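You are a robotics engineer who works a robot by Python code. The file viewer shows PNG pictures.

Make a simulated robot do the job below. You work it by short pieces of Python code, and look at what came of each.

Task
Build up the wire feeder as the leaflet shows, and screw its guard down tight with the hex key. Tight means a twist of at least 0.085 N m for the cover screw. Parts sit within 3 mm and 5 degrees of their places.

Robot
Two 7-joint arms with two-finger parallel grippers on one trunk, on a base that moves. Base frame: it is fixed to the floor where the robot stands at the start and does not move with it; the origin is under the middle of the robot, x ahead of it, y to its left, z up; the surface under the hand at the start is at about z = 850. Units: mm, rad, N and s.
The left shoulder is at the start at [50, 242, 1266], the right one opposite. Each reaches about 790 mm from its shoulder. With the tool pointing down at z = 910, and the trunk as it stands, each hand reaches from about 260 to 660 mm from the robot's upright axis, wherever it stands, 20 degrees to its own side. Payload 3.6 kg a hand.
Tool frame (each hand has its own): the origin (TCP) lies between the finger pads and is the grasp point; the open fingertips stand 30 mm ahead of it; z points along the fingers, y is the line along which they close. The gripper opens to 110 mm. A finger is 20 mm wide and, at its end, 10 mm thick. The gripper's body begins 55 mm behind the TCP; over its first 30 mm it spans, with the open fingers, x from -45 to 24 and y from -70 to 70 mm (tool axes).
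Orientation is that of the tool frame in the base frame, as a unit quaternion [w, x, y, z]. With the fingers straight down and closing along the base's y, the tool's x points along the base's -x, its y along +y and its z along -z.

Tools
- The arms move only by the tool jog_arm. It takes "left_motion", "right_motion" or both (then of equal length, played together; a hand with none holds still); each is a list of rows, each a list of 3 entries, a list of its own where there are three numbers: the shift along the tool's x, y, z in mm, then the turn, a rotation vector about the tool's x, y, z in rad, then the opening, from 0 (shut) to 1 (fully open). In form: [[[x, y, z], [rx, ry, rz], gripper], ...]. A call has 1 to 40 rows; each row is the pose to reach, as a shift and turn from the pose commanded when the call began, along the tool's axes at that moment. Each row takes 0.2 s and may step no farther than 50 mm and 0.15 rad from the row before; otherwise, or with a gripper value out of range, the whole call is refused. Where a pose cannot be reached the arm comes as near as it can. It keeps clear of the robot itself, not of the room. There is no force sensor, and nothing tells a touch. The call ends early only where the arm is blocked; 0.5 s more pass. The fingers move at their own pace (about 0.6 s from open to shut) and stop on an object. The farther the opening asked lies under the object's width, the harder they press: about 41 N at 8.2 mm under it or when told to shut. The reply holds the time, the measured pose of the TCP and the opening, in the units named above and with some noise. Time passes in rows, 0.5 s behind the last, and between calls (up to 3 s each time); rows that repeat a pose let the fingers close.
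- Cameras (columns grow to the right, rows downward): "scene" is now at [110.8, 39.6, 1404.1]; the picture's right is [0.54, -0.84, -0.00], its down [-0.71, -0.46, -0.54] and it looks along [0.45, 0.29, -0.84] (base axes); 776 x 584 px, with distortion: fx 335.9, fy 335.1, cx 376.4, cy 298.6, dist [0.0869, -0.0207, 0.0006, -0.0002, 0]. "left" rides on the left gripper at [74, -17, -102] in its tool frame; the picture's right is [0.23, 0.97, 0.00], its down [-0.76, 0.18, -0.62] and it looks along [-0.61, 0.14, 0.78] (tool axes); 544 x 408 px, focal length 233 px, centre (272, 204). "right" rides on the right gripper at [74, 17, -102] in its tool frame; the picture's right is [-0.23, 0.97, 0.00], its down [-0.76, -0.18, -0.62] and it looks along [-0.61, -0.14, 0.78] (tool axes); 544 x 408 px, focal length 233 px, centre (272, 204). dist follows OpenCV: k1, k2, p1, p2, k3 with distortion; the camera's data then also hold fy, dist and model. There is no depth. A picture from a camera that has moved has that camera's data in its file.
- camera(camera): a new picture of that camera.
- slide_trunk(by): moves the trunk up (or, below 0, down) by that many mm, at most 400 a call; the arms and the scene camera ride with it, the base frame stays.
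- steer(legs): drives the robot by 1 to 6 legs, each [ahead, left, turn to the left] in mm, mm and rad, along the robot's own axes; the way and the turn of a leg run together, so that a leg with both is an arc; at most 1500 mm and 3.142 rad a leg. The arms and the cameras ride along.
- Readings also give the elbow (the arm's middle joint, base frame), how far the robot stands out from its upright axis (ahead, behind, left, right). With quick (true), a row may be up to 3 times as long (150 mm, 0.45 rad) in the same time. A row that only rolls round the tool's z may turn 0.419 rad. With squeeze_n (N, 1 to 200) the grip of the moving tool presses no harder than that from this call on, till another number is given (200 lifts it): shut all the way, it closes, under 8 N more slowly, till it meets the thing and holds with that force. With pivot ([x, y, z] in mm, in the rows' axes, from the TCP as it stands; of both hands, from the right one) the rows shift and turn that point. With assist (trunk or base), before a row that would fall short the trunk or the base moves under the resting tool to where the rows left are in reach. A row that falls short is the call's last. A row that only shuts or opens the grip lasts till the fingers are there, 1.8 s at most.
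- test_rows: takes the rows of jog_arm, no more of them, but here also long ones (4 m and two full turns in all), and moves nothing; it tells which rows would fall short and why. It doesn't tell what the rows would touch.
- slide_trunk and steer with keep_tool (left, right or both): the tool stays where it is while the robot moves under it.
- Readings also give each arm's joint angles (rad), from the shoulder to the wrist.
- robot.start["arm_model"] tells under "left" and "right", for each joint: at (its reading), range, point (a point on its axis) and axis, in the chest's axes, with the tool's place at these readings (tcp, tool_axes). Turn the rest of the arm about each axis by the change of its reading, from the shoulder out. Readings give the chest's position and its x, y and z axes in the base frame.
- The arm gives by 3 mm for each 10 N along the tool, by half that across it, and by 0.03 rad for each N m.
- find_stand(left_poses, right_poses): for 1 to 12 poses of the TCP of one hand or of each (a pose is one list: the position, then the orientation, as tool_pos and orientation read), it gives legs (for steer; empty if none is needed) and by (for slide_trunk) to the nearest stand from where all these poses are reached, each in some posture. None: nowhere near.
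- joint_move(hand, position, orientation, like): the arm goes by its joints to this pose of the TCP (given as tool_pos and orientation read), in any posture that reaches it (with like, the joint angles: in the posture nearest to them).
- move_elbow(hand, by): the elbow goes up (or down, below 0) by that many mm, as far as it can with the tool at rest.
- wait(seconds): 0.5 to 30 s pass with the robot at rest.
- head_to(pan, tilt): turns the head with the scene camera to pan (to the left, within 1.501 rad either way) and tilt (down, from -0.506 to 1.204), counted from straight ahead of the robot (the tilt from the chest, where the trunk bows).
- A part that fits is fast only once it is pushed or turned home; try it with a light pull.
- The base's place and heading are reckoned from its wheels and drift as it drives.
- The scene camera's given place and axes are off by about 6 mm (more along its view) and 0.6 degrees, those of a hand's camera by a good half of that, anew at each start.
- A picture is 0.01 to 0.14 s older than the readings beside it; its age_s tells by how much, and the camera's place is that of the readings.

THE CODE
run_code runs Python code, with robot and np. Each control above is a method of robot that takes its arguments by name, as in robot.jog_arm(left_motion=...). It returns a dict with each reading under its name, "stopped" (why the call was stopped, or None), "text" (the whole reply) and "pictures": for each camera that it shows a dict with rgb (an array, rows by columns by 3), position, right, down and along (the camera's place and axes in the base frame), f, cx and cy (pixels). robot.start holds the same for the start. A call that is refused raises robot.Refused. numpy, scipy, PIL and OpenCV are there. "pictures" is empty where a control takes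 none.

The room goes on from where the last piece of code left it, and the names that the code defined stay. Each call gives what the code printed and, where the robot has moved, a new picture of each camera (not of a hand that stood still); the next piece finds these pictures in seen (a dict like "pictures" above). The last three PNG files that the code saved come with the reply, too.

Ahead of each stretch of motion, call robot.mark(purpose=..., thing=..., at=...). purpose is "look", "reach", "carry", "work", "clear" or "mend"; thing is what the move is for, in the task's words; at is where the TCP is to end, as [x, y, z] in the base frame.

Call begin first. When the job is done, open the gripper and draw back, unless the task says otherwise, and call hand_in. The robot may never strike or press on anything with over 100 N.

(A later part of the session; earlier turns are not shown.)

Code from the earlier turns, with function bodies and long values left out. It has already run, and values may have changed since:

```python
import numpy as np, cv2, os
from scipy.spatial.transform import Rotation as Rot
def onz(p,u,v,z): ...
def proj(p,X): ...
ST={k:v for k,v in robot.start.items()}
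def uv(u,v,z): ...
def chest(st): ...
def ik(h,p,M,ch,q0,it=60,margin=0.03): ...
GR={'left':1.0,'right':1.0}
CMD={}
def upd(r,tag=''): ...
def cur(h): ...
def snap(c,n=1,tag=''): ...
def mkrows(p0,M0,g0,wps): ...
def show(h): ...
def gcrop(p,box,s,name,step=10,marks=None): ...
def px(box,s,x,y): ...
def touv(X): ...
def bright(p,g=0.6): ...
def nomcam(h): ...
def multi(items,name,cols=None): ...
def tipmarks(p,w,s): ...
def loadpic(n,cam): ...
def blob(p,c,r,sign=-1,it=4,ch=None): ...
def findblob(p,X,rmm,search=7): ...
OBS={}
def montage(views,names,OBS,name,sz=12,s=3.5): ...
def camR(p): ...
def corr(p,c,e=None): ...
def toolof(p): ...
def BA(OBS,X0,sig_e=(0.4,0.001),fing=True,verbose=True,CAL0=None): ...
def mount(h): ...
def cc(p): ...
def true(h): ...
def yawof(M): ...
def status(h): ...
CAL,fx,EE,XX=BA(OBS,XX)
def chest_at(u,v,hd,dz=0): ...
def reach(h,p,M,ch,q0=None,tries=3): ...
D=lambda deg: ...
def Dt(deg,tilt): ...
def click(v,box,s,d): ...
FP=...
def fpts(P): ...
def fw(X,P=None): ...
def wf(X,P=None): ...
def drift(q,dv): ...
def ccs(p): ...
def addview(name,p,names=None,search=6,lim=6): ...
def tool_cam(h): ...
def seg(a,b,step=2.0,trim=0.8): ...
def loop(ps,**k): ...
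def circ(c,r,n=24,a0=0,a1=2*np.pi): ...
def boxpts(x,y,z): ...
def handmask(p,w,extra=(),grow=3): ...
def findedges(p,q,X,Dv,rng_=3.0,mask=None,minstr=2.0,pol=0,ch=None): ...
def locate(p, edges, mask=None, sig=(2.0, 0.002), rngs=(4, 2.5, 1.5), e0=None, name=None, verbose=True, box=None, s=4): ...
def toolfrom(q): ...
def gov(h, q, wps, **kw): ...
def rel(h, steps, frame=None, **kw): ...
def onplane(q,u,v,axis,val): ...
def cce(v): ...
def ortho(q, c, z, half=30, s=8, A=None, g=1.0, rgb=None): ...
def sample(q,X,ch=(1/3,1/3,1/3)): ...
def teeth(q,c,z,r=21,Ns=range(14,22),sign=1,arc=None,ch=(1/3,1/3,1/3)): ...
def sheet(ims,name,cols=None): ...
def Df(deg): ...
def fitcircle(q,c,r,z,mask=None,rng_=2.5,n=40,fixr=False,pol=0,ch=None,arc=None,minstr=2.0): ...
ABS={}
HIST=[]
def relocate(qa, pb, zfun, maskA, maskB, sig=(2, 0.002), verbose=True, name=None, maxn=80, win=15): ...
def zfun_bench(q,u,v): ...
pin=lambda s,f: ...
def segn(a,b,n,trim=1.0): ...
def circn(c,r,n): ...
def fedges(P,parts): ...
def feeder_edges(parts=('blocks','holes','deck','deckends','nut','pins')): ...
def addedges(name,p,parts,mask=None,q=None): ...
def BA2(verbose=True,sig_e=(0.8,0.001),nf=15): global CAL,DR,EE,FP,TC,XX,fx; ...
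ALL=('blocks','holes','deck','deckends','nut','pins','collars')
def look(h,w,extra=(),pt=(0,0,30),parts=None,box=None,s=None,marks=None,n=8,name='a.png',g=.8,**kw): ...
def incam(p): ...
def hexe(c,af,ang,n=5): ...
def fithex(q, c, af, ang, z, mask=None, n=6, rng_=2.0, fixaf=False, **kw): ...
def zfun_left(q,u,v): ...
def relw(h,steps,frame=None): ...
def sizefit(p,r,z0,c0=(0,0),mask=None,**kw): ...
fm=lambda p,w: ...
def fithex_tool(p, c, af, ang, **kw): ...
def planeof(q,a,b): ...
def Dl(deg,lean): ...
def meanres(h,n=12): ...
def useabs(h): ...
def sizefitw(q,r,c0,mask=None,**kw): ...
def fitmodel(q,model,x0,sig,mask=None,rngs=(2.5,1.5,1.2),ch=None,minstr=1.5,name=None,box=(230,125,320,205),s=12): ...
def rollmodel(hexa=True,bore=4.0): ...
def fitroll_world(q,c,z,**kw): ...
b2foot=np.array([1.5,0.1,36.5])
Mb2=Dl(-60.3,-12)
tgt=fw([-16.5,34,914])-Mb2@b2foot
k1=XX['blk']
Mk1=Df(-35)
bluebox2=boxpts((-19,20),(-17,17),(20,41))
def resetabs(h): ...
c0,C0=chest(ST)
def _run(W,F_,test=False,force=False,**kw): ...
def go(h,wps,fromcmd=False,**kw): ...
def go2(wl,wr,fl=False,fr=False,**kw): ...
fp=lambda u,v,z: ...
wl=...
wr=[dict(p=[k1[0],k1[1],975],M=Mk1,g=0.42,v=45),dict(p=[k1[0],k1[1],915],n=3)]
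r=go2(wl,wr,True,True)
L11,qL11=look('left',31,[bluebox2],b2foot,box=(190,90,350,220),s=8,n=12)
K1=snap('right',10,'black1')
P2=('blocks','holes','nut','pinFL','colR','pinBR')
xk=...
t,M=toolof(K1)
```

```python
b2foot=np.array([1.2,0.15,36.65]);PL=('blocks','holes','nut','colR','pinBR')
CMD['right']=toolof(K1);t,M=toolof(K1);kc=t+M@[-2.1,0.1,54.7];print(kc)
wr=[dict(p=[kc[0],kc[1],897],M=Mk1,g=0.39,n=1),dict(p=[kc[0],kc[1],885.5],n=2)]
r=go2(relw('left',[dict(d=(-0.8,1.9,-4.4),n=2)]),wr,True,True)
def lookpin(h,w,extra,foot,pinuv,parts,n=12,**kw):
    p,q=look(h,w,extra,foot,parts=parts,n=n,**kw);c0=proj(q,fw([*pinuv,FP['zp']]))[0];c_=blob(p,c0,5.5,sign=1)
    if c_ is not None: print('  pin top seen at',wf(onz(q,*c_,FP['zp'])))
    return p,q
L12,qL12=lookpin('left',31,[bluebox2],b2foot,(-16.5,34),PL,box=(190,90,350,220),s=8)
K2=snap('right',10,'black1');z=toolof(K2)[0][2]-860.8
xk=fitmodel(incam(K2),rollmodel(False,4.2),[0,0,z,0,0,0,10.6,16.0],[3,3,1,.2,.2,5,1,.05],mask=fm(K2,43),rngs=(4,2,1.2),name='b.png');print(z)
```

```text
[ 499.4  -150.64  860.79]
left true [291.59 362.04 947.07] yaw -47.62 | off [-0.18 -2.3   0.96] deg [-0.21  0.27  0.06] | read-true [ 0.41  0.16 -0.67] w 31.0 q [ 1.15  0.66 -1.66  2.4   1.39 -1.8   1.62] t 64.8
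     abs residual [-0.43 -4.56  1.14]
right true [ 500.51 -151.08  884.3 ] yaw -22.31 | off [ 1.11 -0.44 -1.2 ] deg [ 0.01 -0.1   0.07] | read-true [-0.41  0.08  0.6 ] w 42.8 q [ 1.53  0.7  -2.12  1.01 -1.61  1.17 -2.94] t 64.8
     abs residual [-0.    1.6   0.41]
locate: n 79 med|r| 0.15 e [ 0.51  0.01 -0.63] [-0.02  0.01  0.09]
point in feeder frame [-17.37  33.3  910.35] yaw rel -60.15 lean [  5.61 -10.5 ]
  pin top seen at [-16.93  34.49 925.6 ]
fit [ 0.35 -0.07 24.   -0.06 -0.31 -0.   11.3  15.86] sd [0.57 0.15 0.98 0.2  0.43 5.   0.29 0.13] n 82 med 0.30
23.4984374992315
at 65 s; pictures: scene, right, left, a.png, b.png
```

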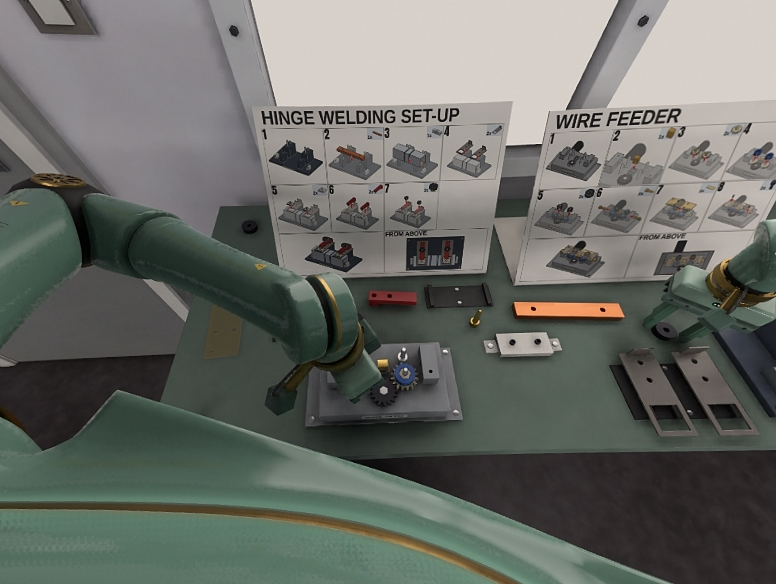

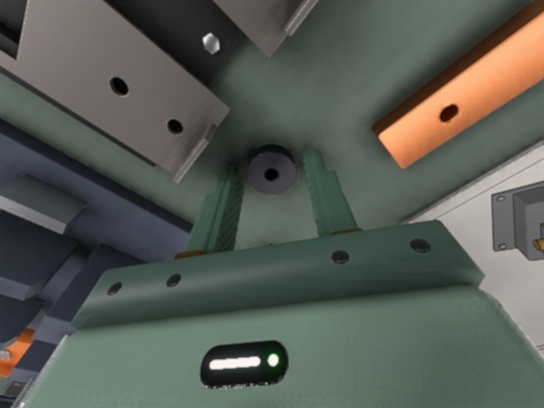

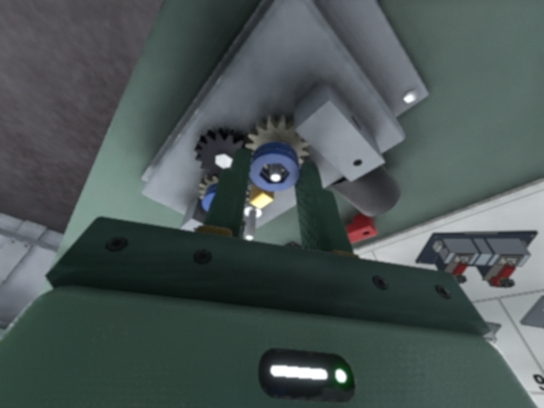

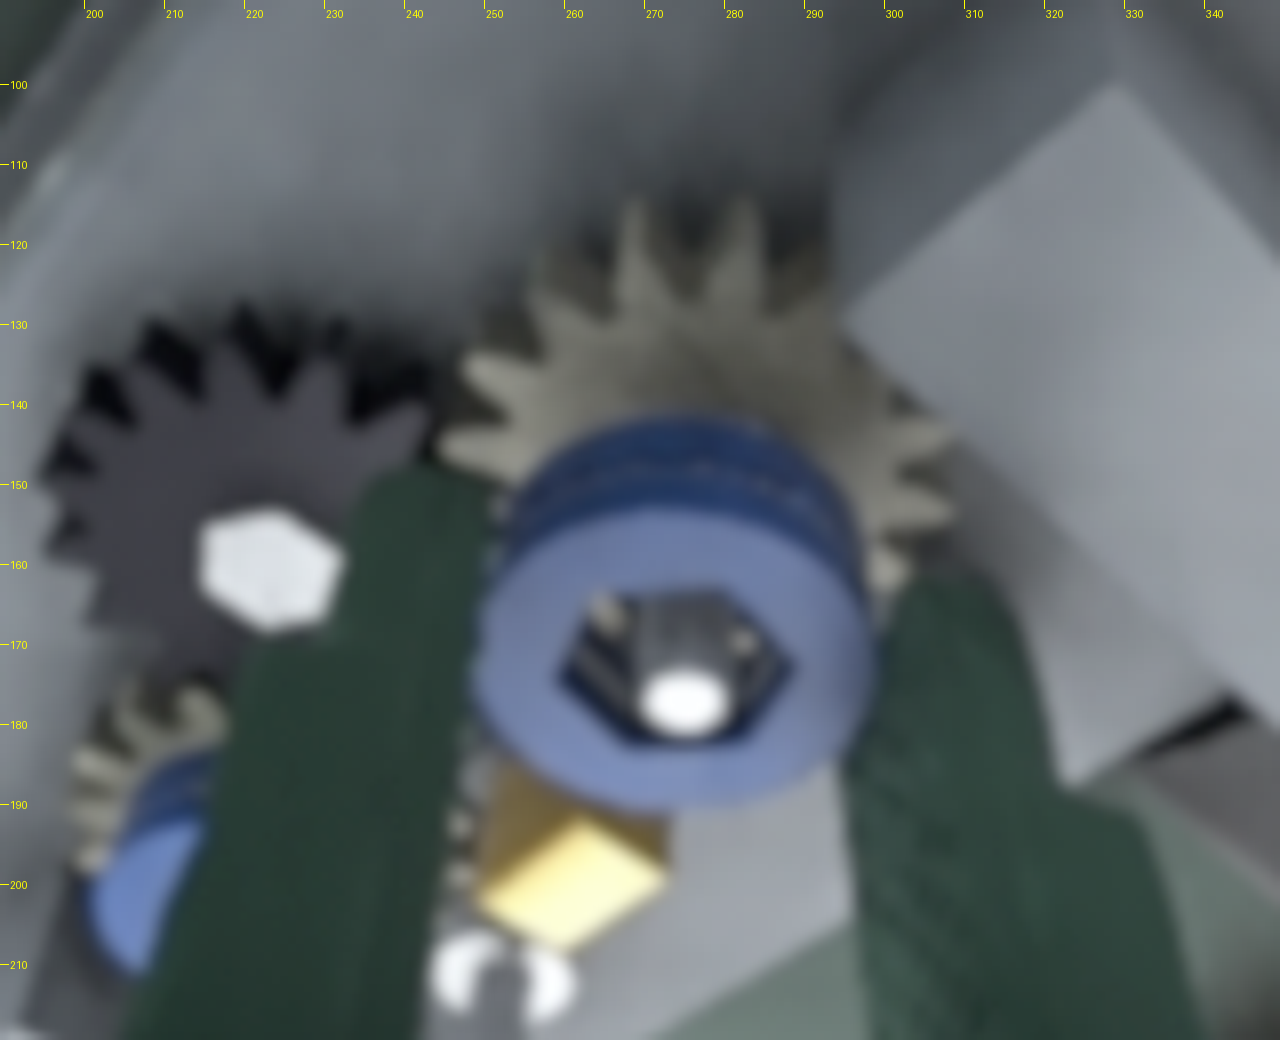

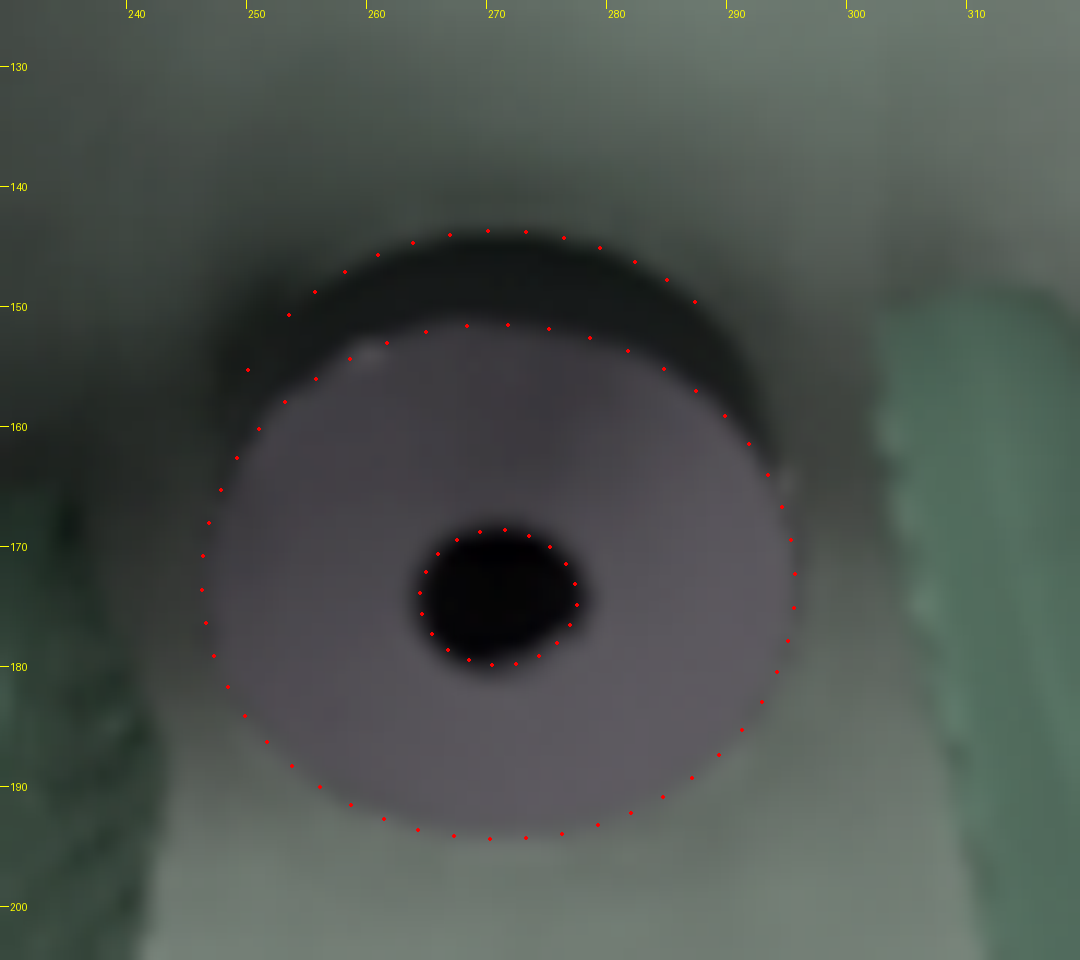

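```python
r=go2(relw('left',[dict(d=(0.6,1.0,-0.2),n=1),dict(d=(0.6,1.0,-4.5),n=2)]),relw('right',[dict(d=(0,0,0.6),g=0.33,n=1),dict(d=(0,0,0.6),g=0,n=1)]),True,True,squeeze_n=20)
L13,qL13=lookpin('left',31,[bluebox2],b2foot,(-16.5,34),PL,box=(190,90,350,220),s=8)
xb=fitmodel(incam(L13),rollmodel(),[-1.2,0,25.5,0,12,69.5,11.5,16.05],[3,3,1,.5,3,5,.3,.05],mask=fm(L13,31),rngs=(2,1.5,1.2))
K3=snap('right',10,'black1');z=toolof(K3)[0][2]-860.8
xk=fitmodel(incam(K3),rollmodel(False,4.3),[0,0,z,0,0,0,11,16.0],[3,3,1,.2,2,5,.5,.05],mask=fm(K3,32),rngs=(3,2,1.2),name='b.png');print(z)
```

```text
left true [291.48 364.47 942.17] yaw -47.59 | off [-0.65 -0.98  0.56] deg [-0.16  0.23  0.09] | read-true [ 1.72  0.63 -0.87] w 31.0 q [ 1.13  0.67 -1.67  2.4   1.37 -1.79  1.6 ] t 65.8
     abs residual [-0.9  -3.26  0.73]
right true [ 499.01 -149.91  886.01] yaw -22.41 | off [-0.4   0.74 -0.09] deg [ 0.    0.08 -0.03] | read-true [ 0.29 -1.39  0.29] w 31.5 q [ 1.54  0.7  -2.12  1.02 -1.61  1.17 -2.94] t 65.8
     abs residual [-1.51  2.77  1.52]
locate: n 69 med|r| 0.16 e [ 0.68 -0.7  -0.4 ] [-0.04  0.01  0.01]
point in feeder frame [-17.01  34.88 905.69] yaw rel -60.20 lean [  5.65 -10.47]
  pin top seen at [-16.88  34.31 925.6 ]
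fit [-1.15  0.13 25.38  0.12 10.86 70.34 11.4  15.79] sd [0.38 0.1  0.66 0.33 0.44 1.42 0.19 0.1 ] n 75 med 0.10
fit [-0.58 -0.2  25.54 -0.09  0.1   0.   10.86 15.95] sd [0.41 0.12 0.72 0.22 0.64 5.   0.32 0.08] n 69 med 0.14
25.206878705355734
at 66 s; pictures: scene, right, left, a.png, b.png
```

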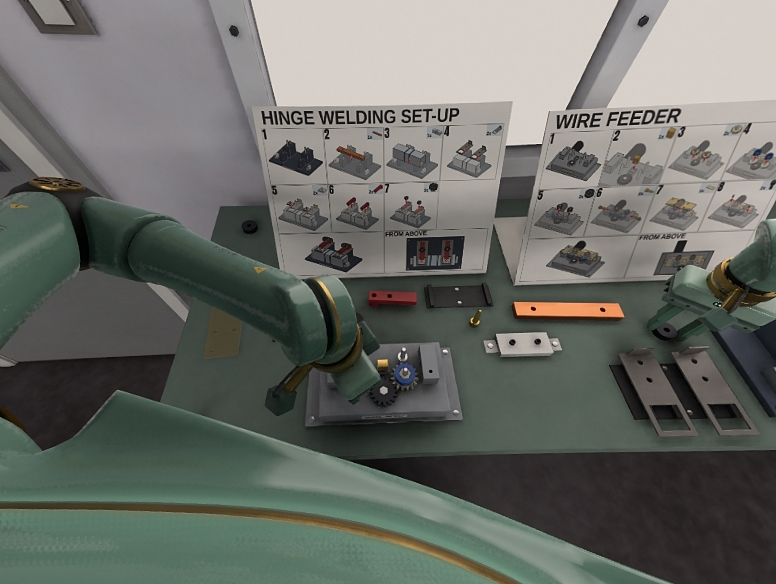

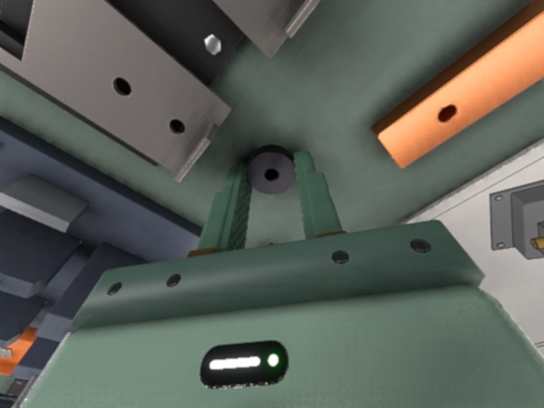

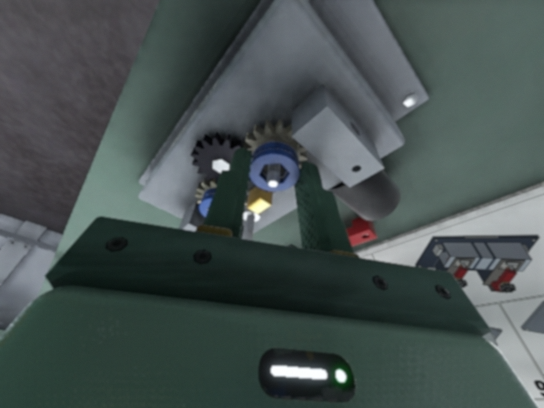

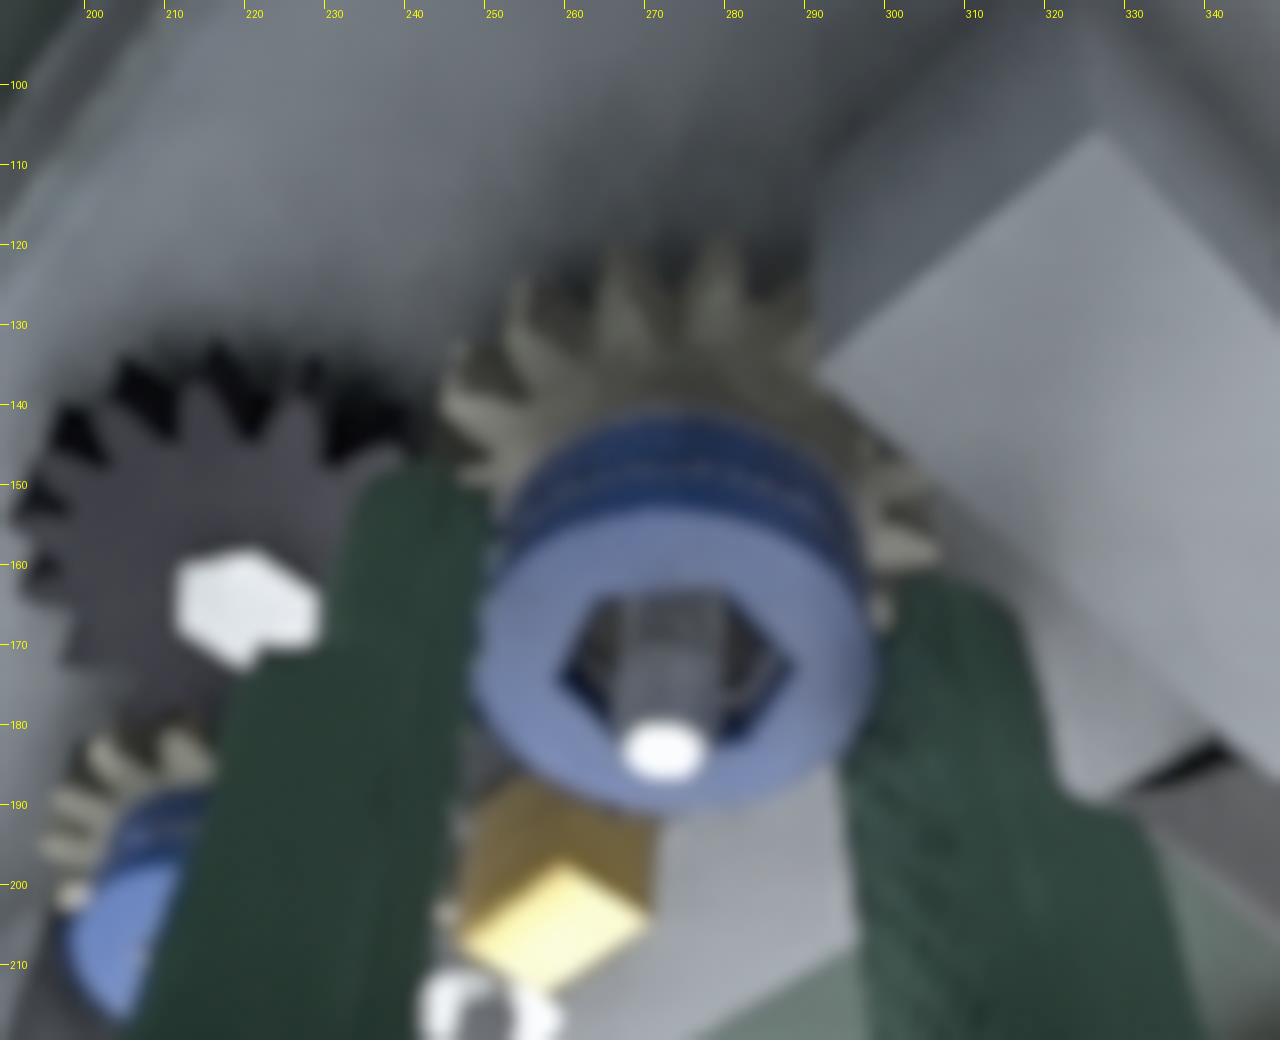

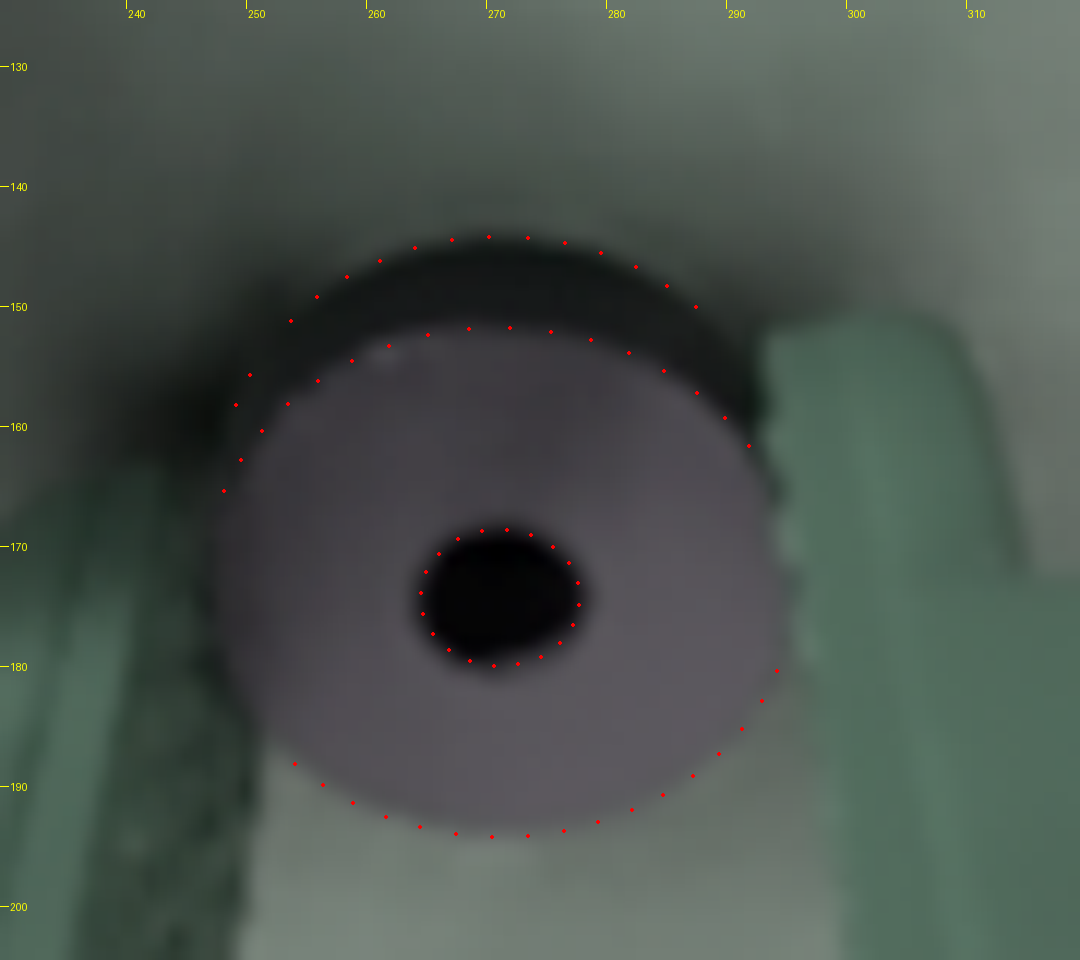

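```python
kfoot=np.array([-0.4,-0.17,36.2])
useabs('right');tr,Mr=CMD['right']
wr=[dict(p=tr+[0,0,15],n=1),dict(p=tr+[0,0,50],n=1),dict(p=tr+uv(-8,50,80),n=2),dict(p=fw([20,-225,975]),M=Df(-55),v=45)]
r=go2(relw('left',[dict(d=(0.2,-0.5,-10),n=3)]),wr,True,True);HIST[-2]['contact']=True
L14,qL14=lookpin('left',31,[bluebox2],b2foot,(-16.5,34),PL,box=(190,90,350,220),s=8)
K4=snap('right',10,'black1')
xk=fitmodel(incam(K4),rollmodel(False,4.3),[0,0,25.2,0,0,0,11,16.0],[3,3,.6,.2,2,5,.5,.05],mask=fm(K4,32),rngs=(3,2,1.2),name='b.png')
```

```text
left true [291.86 363.53 933.92] yaw -47.60 | off [-0.58 -1.48  2.31] deg [-0.04  0.17  0.08] | read-true [ 2.84 -0.83 -0.62] w 31.0 q [ 1.11  0.66 -1.68  2.37  1.33 -1.77  1.58] t 68.4
     abs residual [-0.82 -3.79  2.49]
right true [386.04 115.48 975.23] yaw -42.18 | off [-3.32  2.04  0.23] deg [ 0.18 -0.03  0.2 ] | read-true [ 0.66 -1.08  0.67] w 31.0 q [ 1.78  0.57 -2.08  1.96 -2.01  1.32 -1.51] t 68.4
     abs residual [-2.    3.33  1.99]
locate: n 59 med|r| 0.11 e [ 1.   -1.18 -0.51] [-0.01 -0.    0.  ]
point in feeder frame [-16.57  33.45 897.33] yaw rel -60.21 lean [  5.74 -10.35]
  pin top seen at [-17.11  34.56 925.6 ]
fit [-0.57 -0.04 25.44  0.03  1.41 -0.   11.09 15.63] sd [0.39 0.11 0.65 0.2  0.61 5.   0.29 0.11] n 69 med 0.14
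at 68 s; pictures: scene, right, left, a.png, b.png
```

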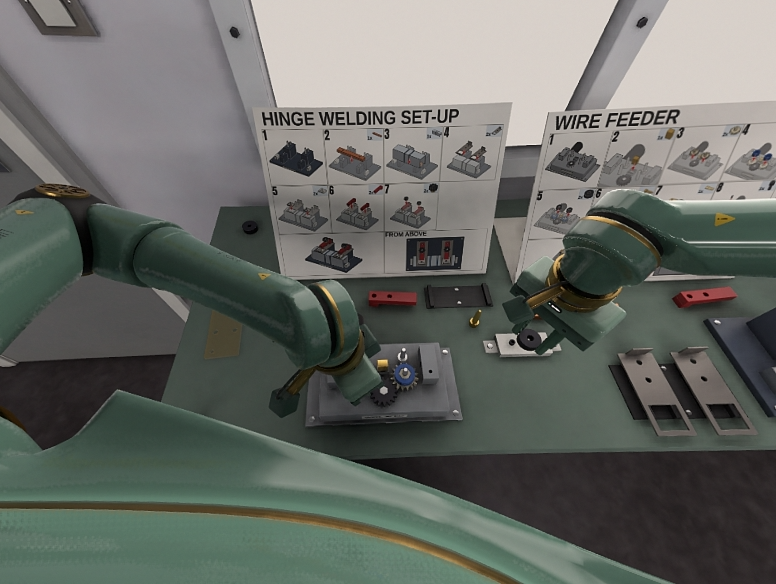

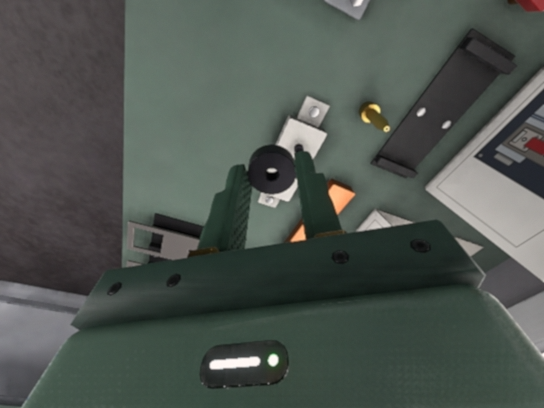

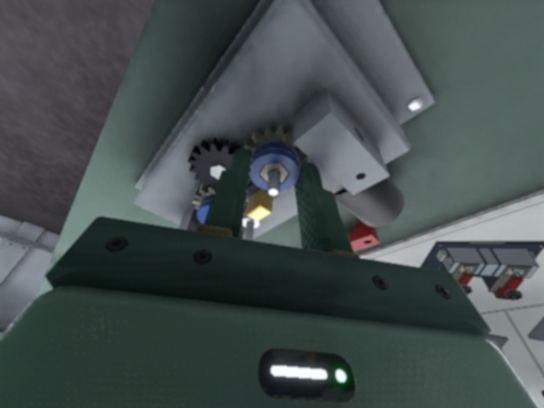

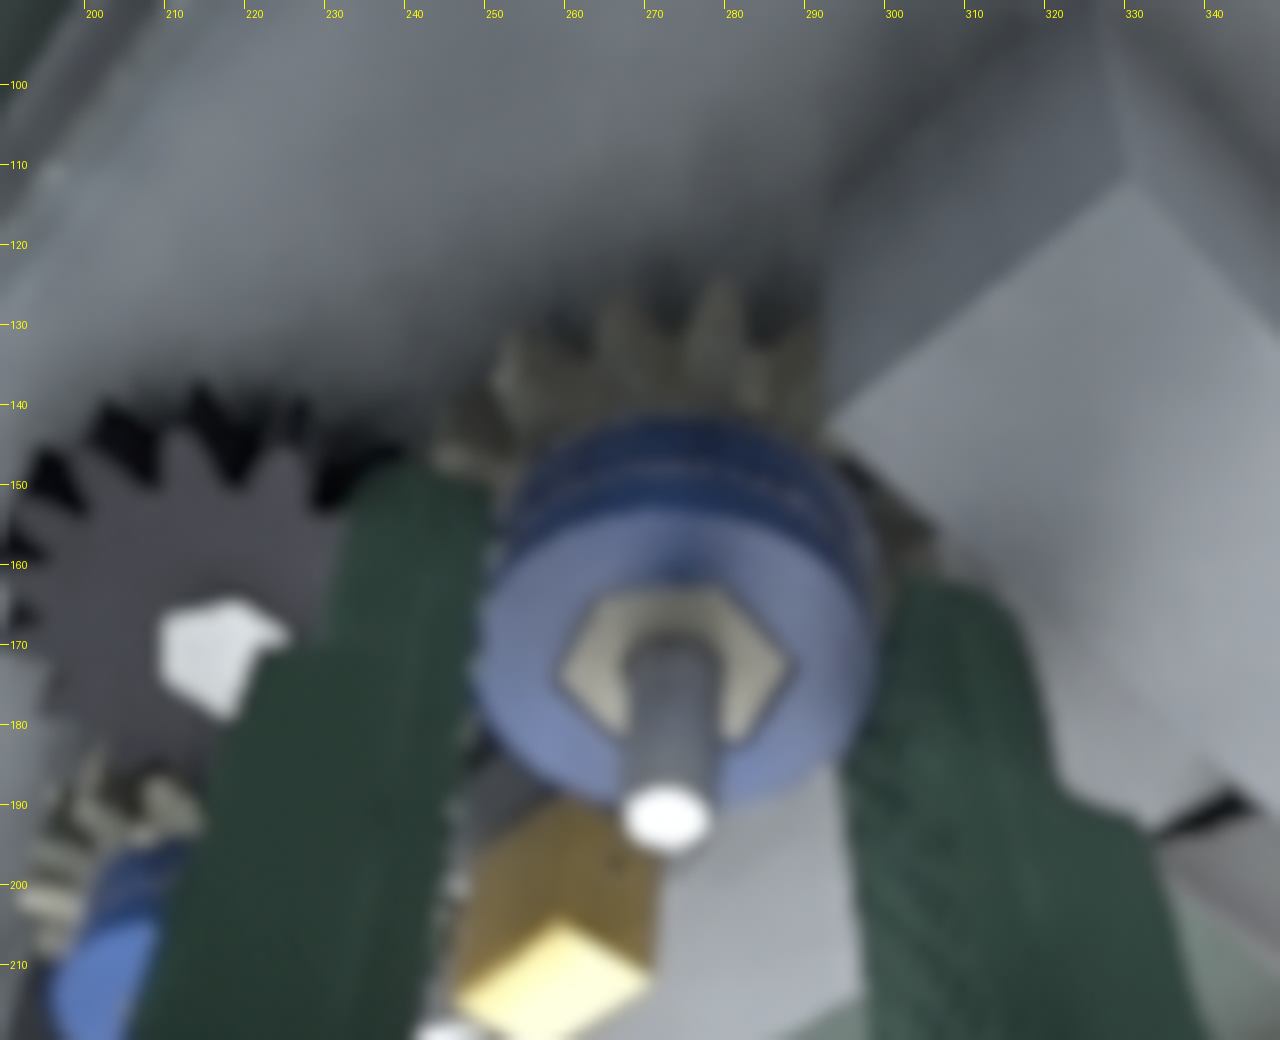

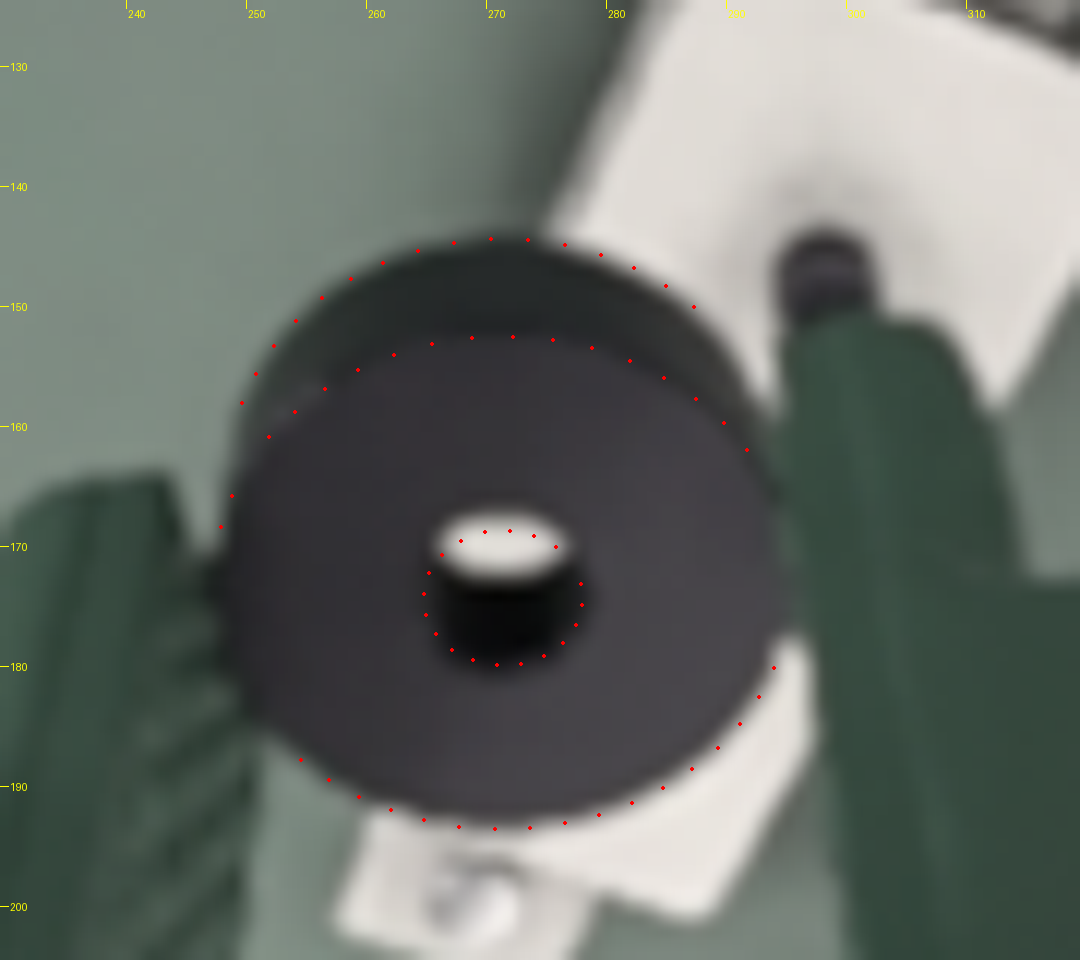

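```python
robot.mark(purpose='clear',thing='second blue roll',at=[float(a) for a in fw([-16.5,38,975])])
r=rel('left',[dict(d=(0,0.5,1.5),g=0.28,n=1),dict(d=(0,0.5,1.8),g=0.325,n=1),dict(d=(0,0.5,3),g=0.325,n=1),dict(d=(-1,2,25),n=1),dict(d=(-1,2,40),g=0.34,n=1)])
k2=np.array([612.8,679.1,861.8]);Mk2=Df(-25)
useabs('left');useabs('right')
wl=[dict(p=fw([35,80,985]),M=Dl(-55,-6),n=2),dict(p=uv(490,470,995),M=Df(-40),v=45,g=0.42),dict(p=uv(620,555,985),M=Mk2,v=45),dict(p=uv(720,548,955),v=40),dict(p=[k2[0],k2[1],918],n=3)]
Mk=Df(-60);tgt=fw([16.5,-34,FP['zp']+6])-Mk@kfoot
wr=[dict(p=fw([20,-190,977]),n=3),dict(p=tgt+[0,0,8],M=Mk,v=35),dict(p=tgt,n=2)]
robot.mark(purpose='carry',thing='first black roll (right hand); left hand reaches for the second',at=[float(a) for a in fw([16.5,-34,941])])
r=go2(wl,wr,True,True)
blackbox=boxpts((-18,18),(-17,17),(23,38))
PR=('blocks','holes','deck','deckends','nut','pinFL','pinBL','pinFR','colL')
K5,qK5=look('right',31,[blackbox],kfoot,parts=PR,box=(170,20,380,220),s=6,n=10,marks=fedges(FP,PR)[0])
L15=snap('left',14,'black2');gcrop(bright(L15,.7),(140,60,380,230),6,'b.png')
```

```text
left true [288.9  365.07 973.48] yaw -47.60 | off [-2.12 -1.67  1.87] deg [-0.35  0.14  0.08] | read-true [ 1.3   0.53 -0.58] w 37.3 q [ 1.21  0.66 -1.65  2.46  1.48 -1.84  1.67] t 70.1
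     abs residual [-2.39 -3.82  2.04]
left true [611.9  676.36 916.93] yaw -12.07 | off [-0.9  -2.74 -1.07] deg [ 0.01 -0.02  0.31] | read-true [0.4  1.14 0.47] w 46.0 q [ 1.26  0.75 -1.37  0.82  1.88 -1.58  0.44] t 74.5
     abs residual [-2.1  -4.71 -2.28]
right true [342.95 298.7  970.14] yaw -47.07 | off [-1.12 -0.77  2.34] deg [-0.    0.25  0.31] | read-true [ 0.75  0.3  -1.74] w 31.0 q [ 1.66  0.05 -1.95  1.81 -2.05  1.42 -1.08] t 74.5
     abs residual [-0.27  0.41  4.13]
locate: n 149 med|r| 0.12 e [-0.45  0.16 -0.96] [ 0.01 -0.   -0.01]
point in feeder frame [ 14.67 -34.21 932.96] yaw rel -59.71 lean [-0.24  0.06]
at 75 s; pictures: scene, right, left, a.png, b.png
```

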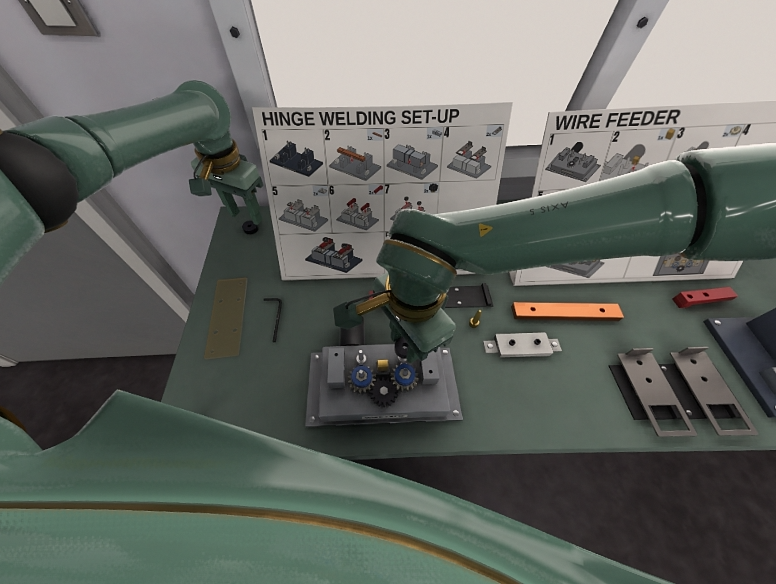

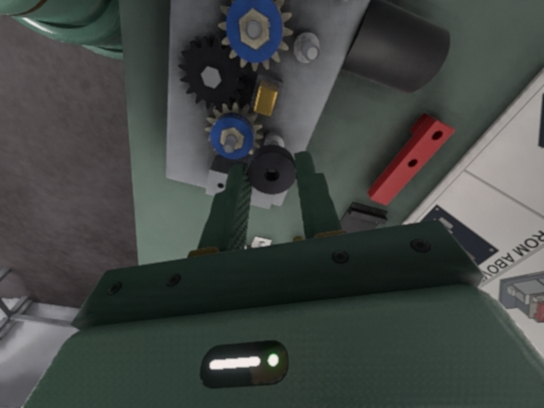

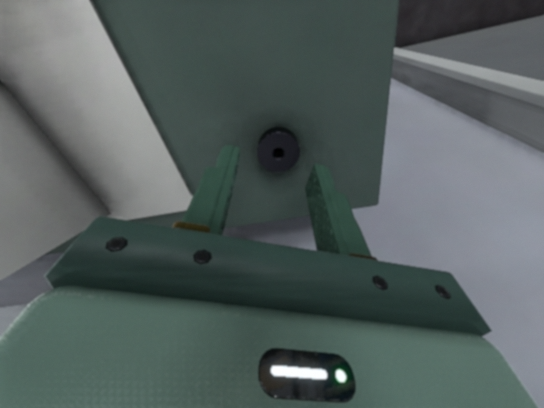

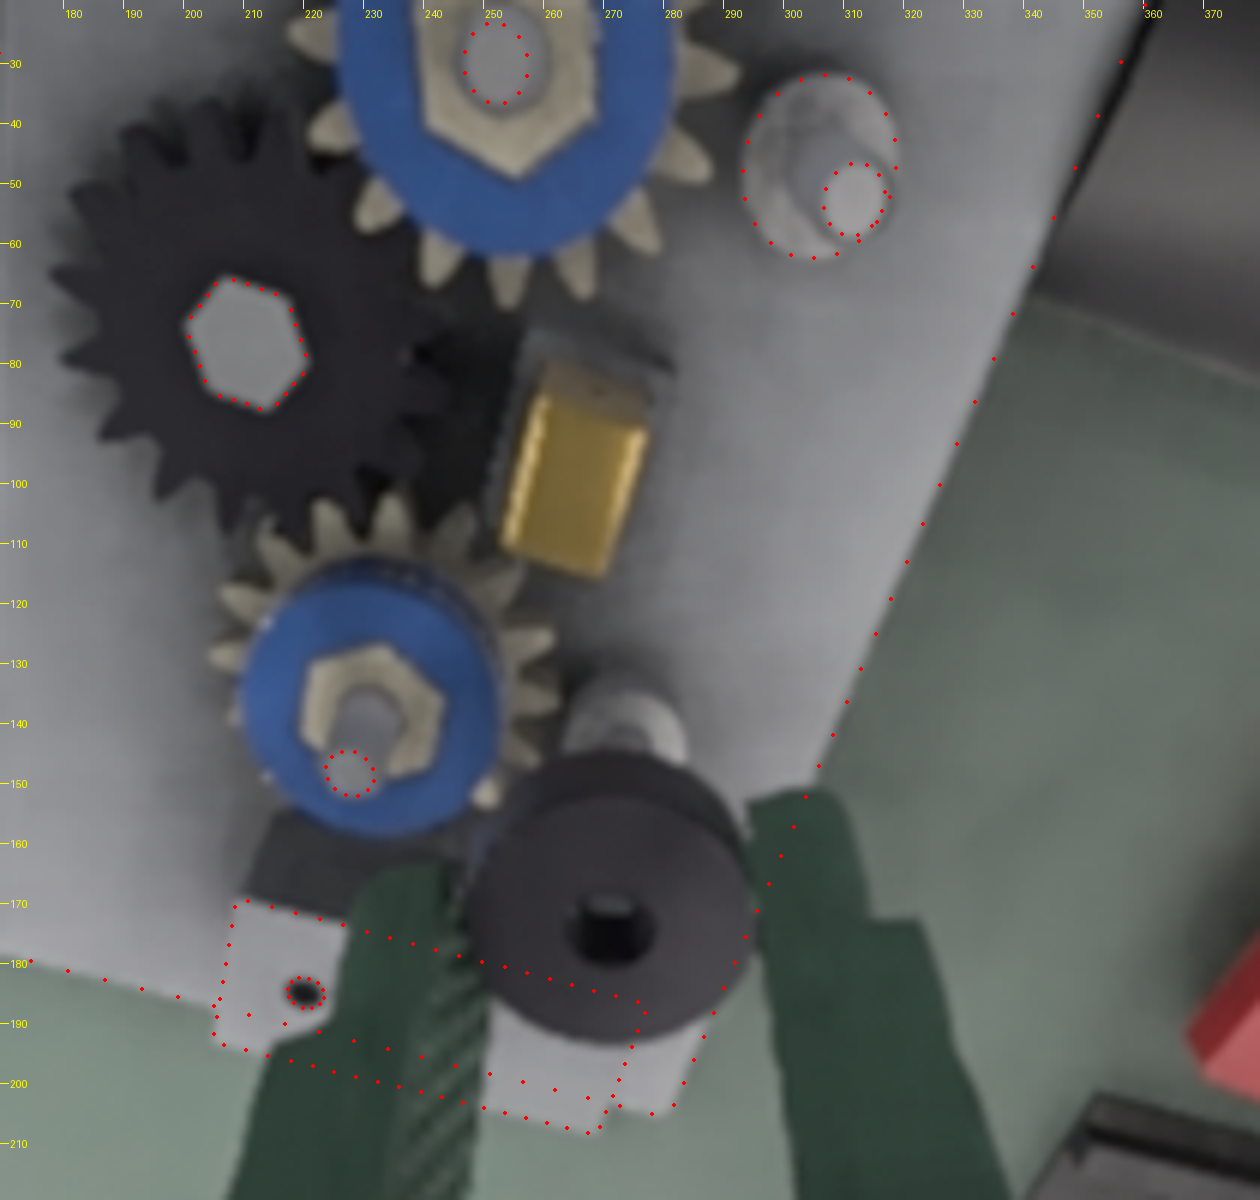

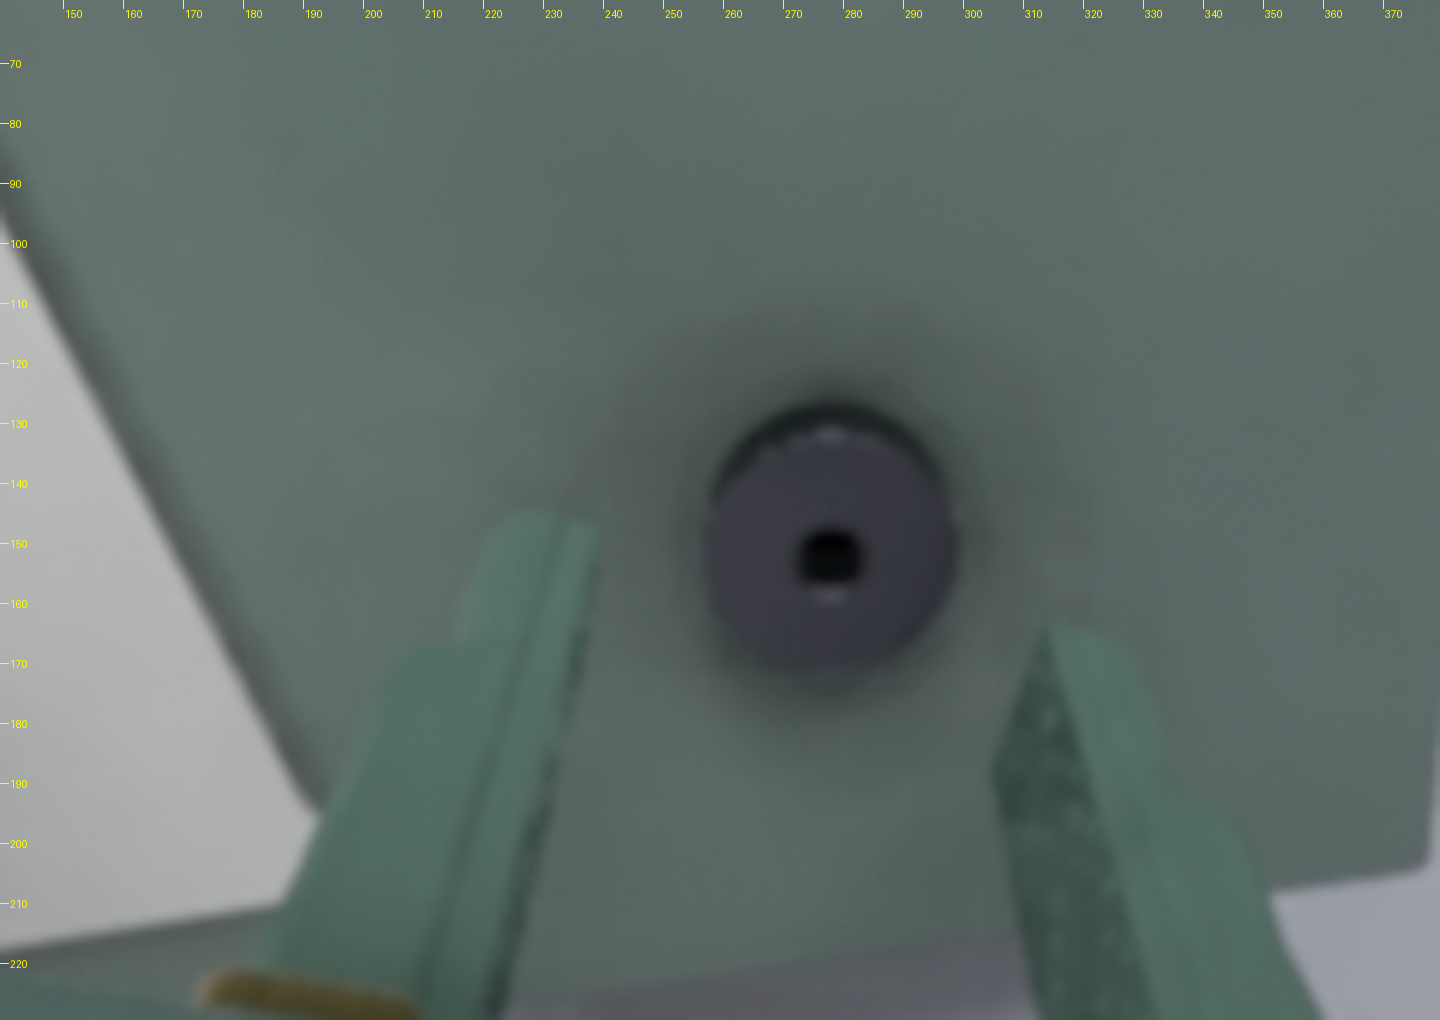

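```python
t,M=toolof(L15);z=t[2]-861.8
xk2=fitmodel(incam(L15),rollmodel(False,4.1),[-1,3,z,0,0,0,11,15.9],[3,3,1,.2,.2,5,.3,.15],mask=fm(L15,46),rngs=(4,2,1.2),name='b.png');kc=t+M@xk2[:3];print(kc)
CMD['left']=(t,M);CMD['right']=toolfrom(qK5)
tgt=fw([16.5,-34,FP['zp']+2.2])-Mk@kfoot
zt=kc[2]+24.3
r=go2([dict(p=[kc[0],kc[1],zt+12],M=Mk2,g=0.39,n=1),dict(p=[kc[0],kc[1],zt],n=2)],[dict(p=tgt,M=Mk,n=2)],True,True)
K6,qK6=look('right',31,[blackbox],kfoot,parts=PR,n=10)
L16=snap('left',14,'black2');t,M=toolof(L16);z=t[2]-kc[2];print(z)
xk2=fitmodel(incam(L16),rollmodel(False,4.1),[0,0,z,0,0,0,11,15.9],[3,3,1,.2,.2,5,.3,.15],mask=fm(L16,43),rngs=(4,2,1.2),name='a.png')
```

```text
fit [-0.79  3.36 55.91  0.02 -0.15  0.    9.88 15.93] sd [0.46 0.15 0.99 0.2  0.27 5.   0.36 0.1 ] n 80 med 0.18
[613.39 679.49 861.02]
left true [613.74 680.81 885.3 ] yaw -12.66 | off [ 0.35  1.33 -0.02] deg [-0.03  0.07 -0.28] | read-true [ 0.86  1.79 -0.8 ] w 43.1 q [ 1.21  0.68 -1.35  0.67  1.85 -1.5   0.31] t 76.1
     abs residual [-1.79 -3.58 -2.31]
right true [343.72 300.88 964.11] yaw -47.53 | off [-0.35  1.4   0.12] deg [ 0.04 -0.24 -0.15] | read-true [ 1.98 -1.28 -0.71] w 31.0 q [ 1.65  0.04 -1.96  1.8  -2.07  1.41 -1.06] t 76.1
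     abs residual [-1.11  1.99  3.27]
locate: n 146 med|r| 0.13 e [ 0.33 -0.54  0.32] [ 0.03 -0.   -0.02]
point in feeder frame [ 16.81 -33.1  928.2 ] yaw rel -60.16 lean [0.25 0.01]
24.284632352159747
fit [ 0.07 -1.45 24.13  0.04 -0.1   0.    9.75 15.94] sd [0.44 0.12 0.76 0.2  0.23 5.   0.25 0.1 ] n 78 med 0.16
at 76 s; pictures: scene, right, left, b.png, a.png
```

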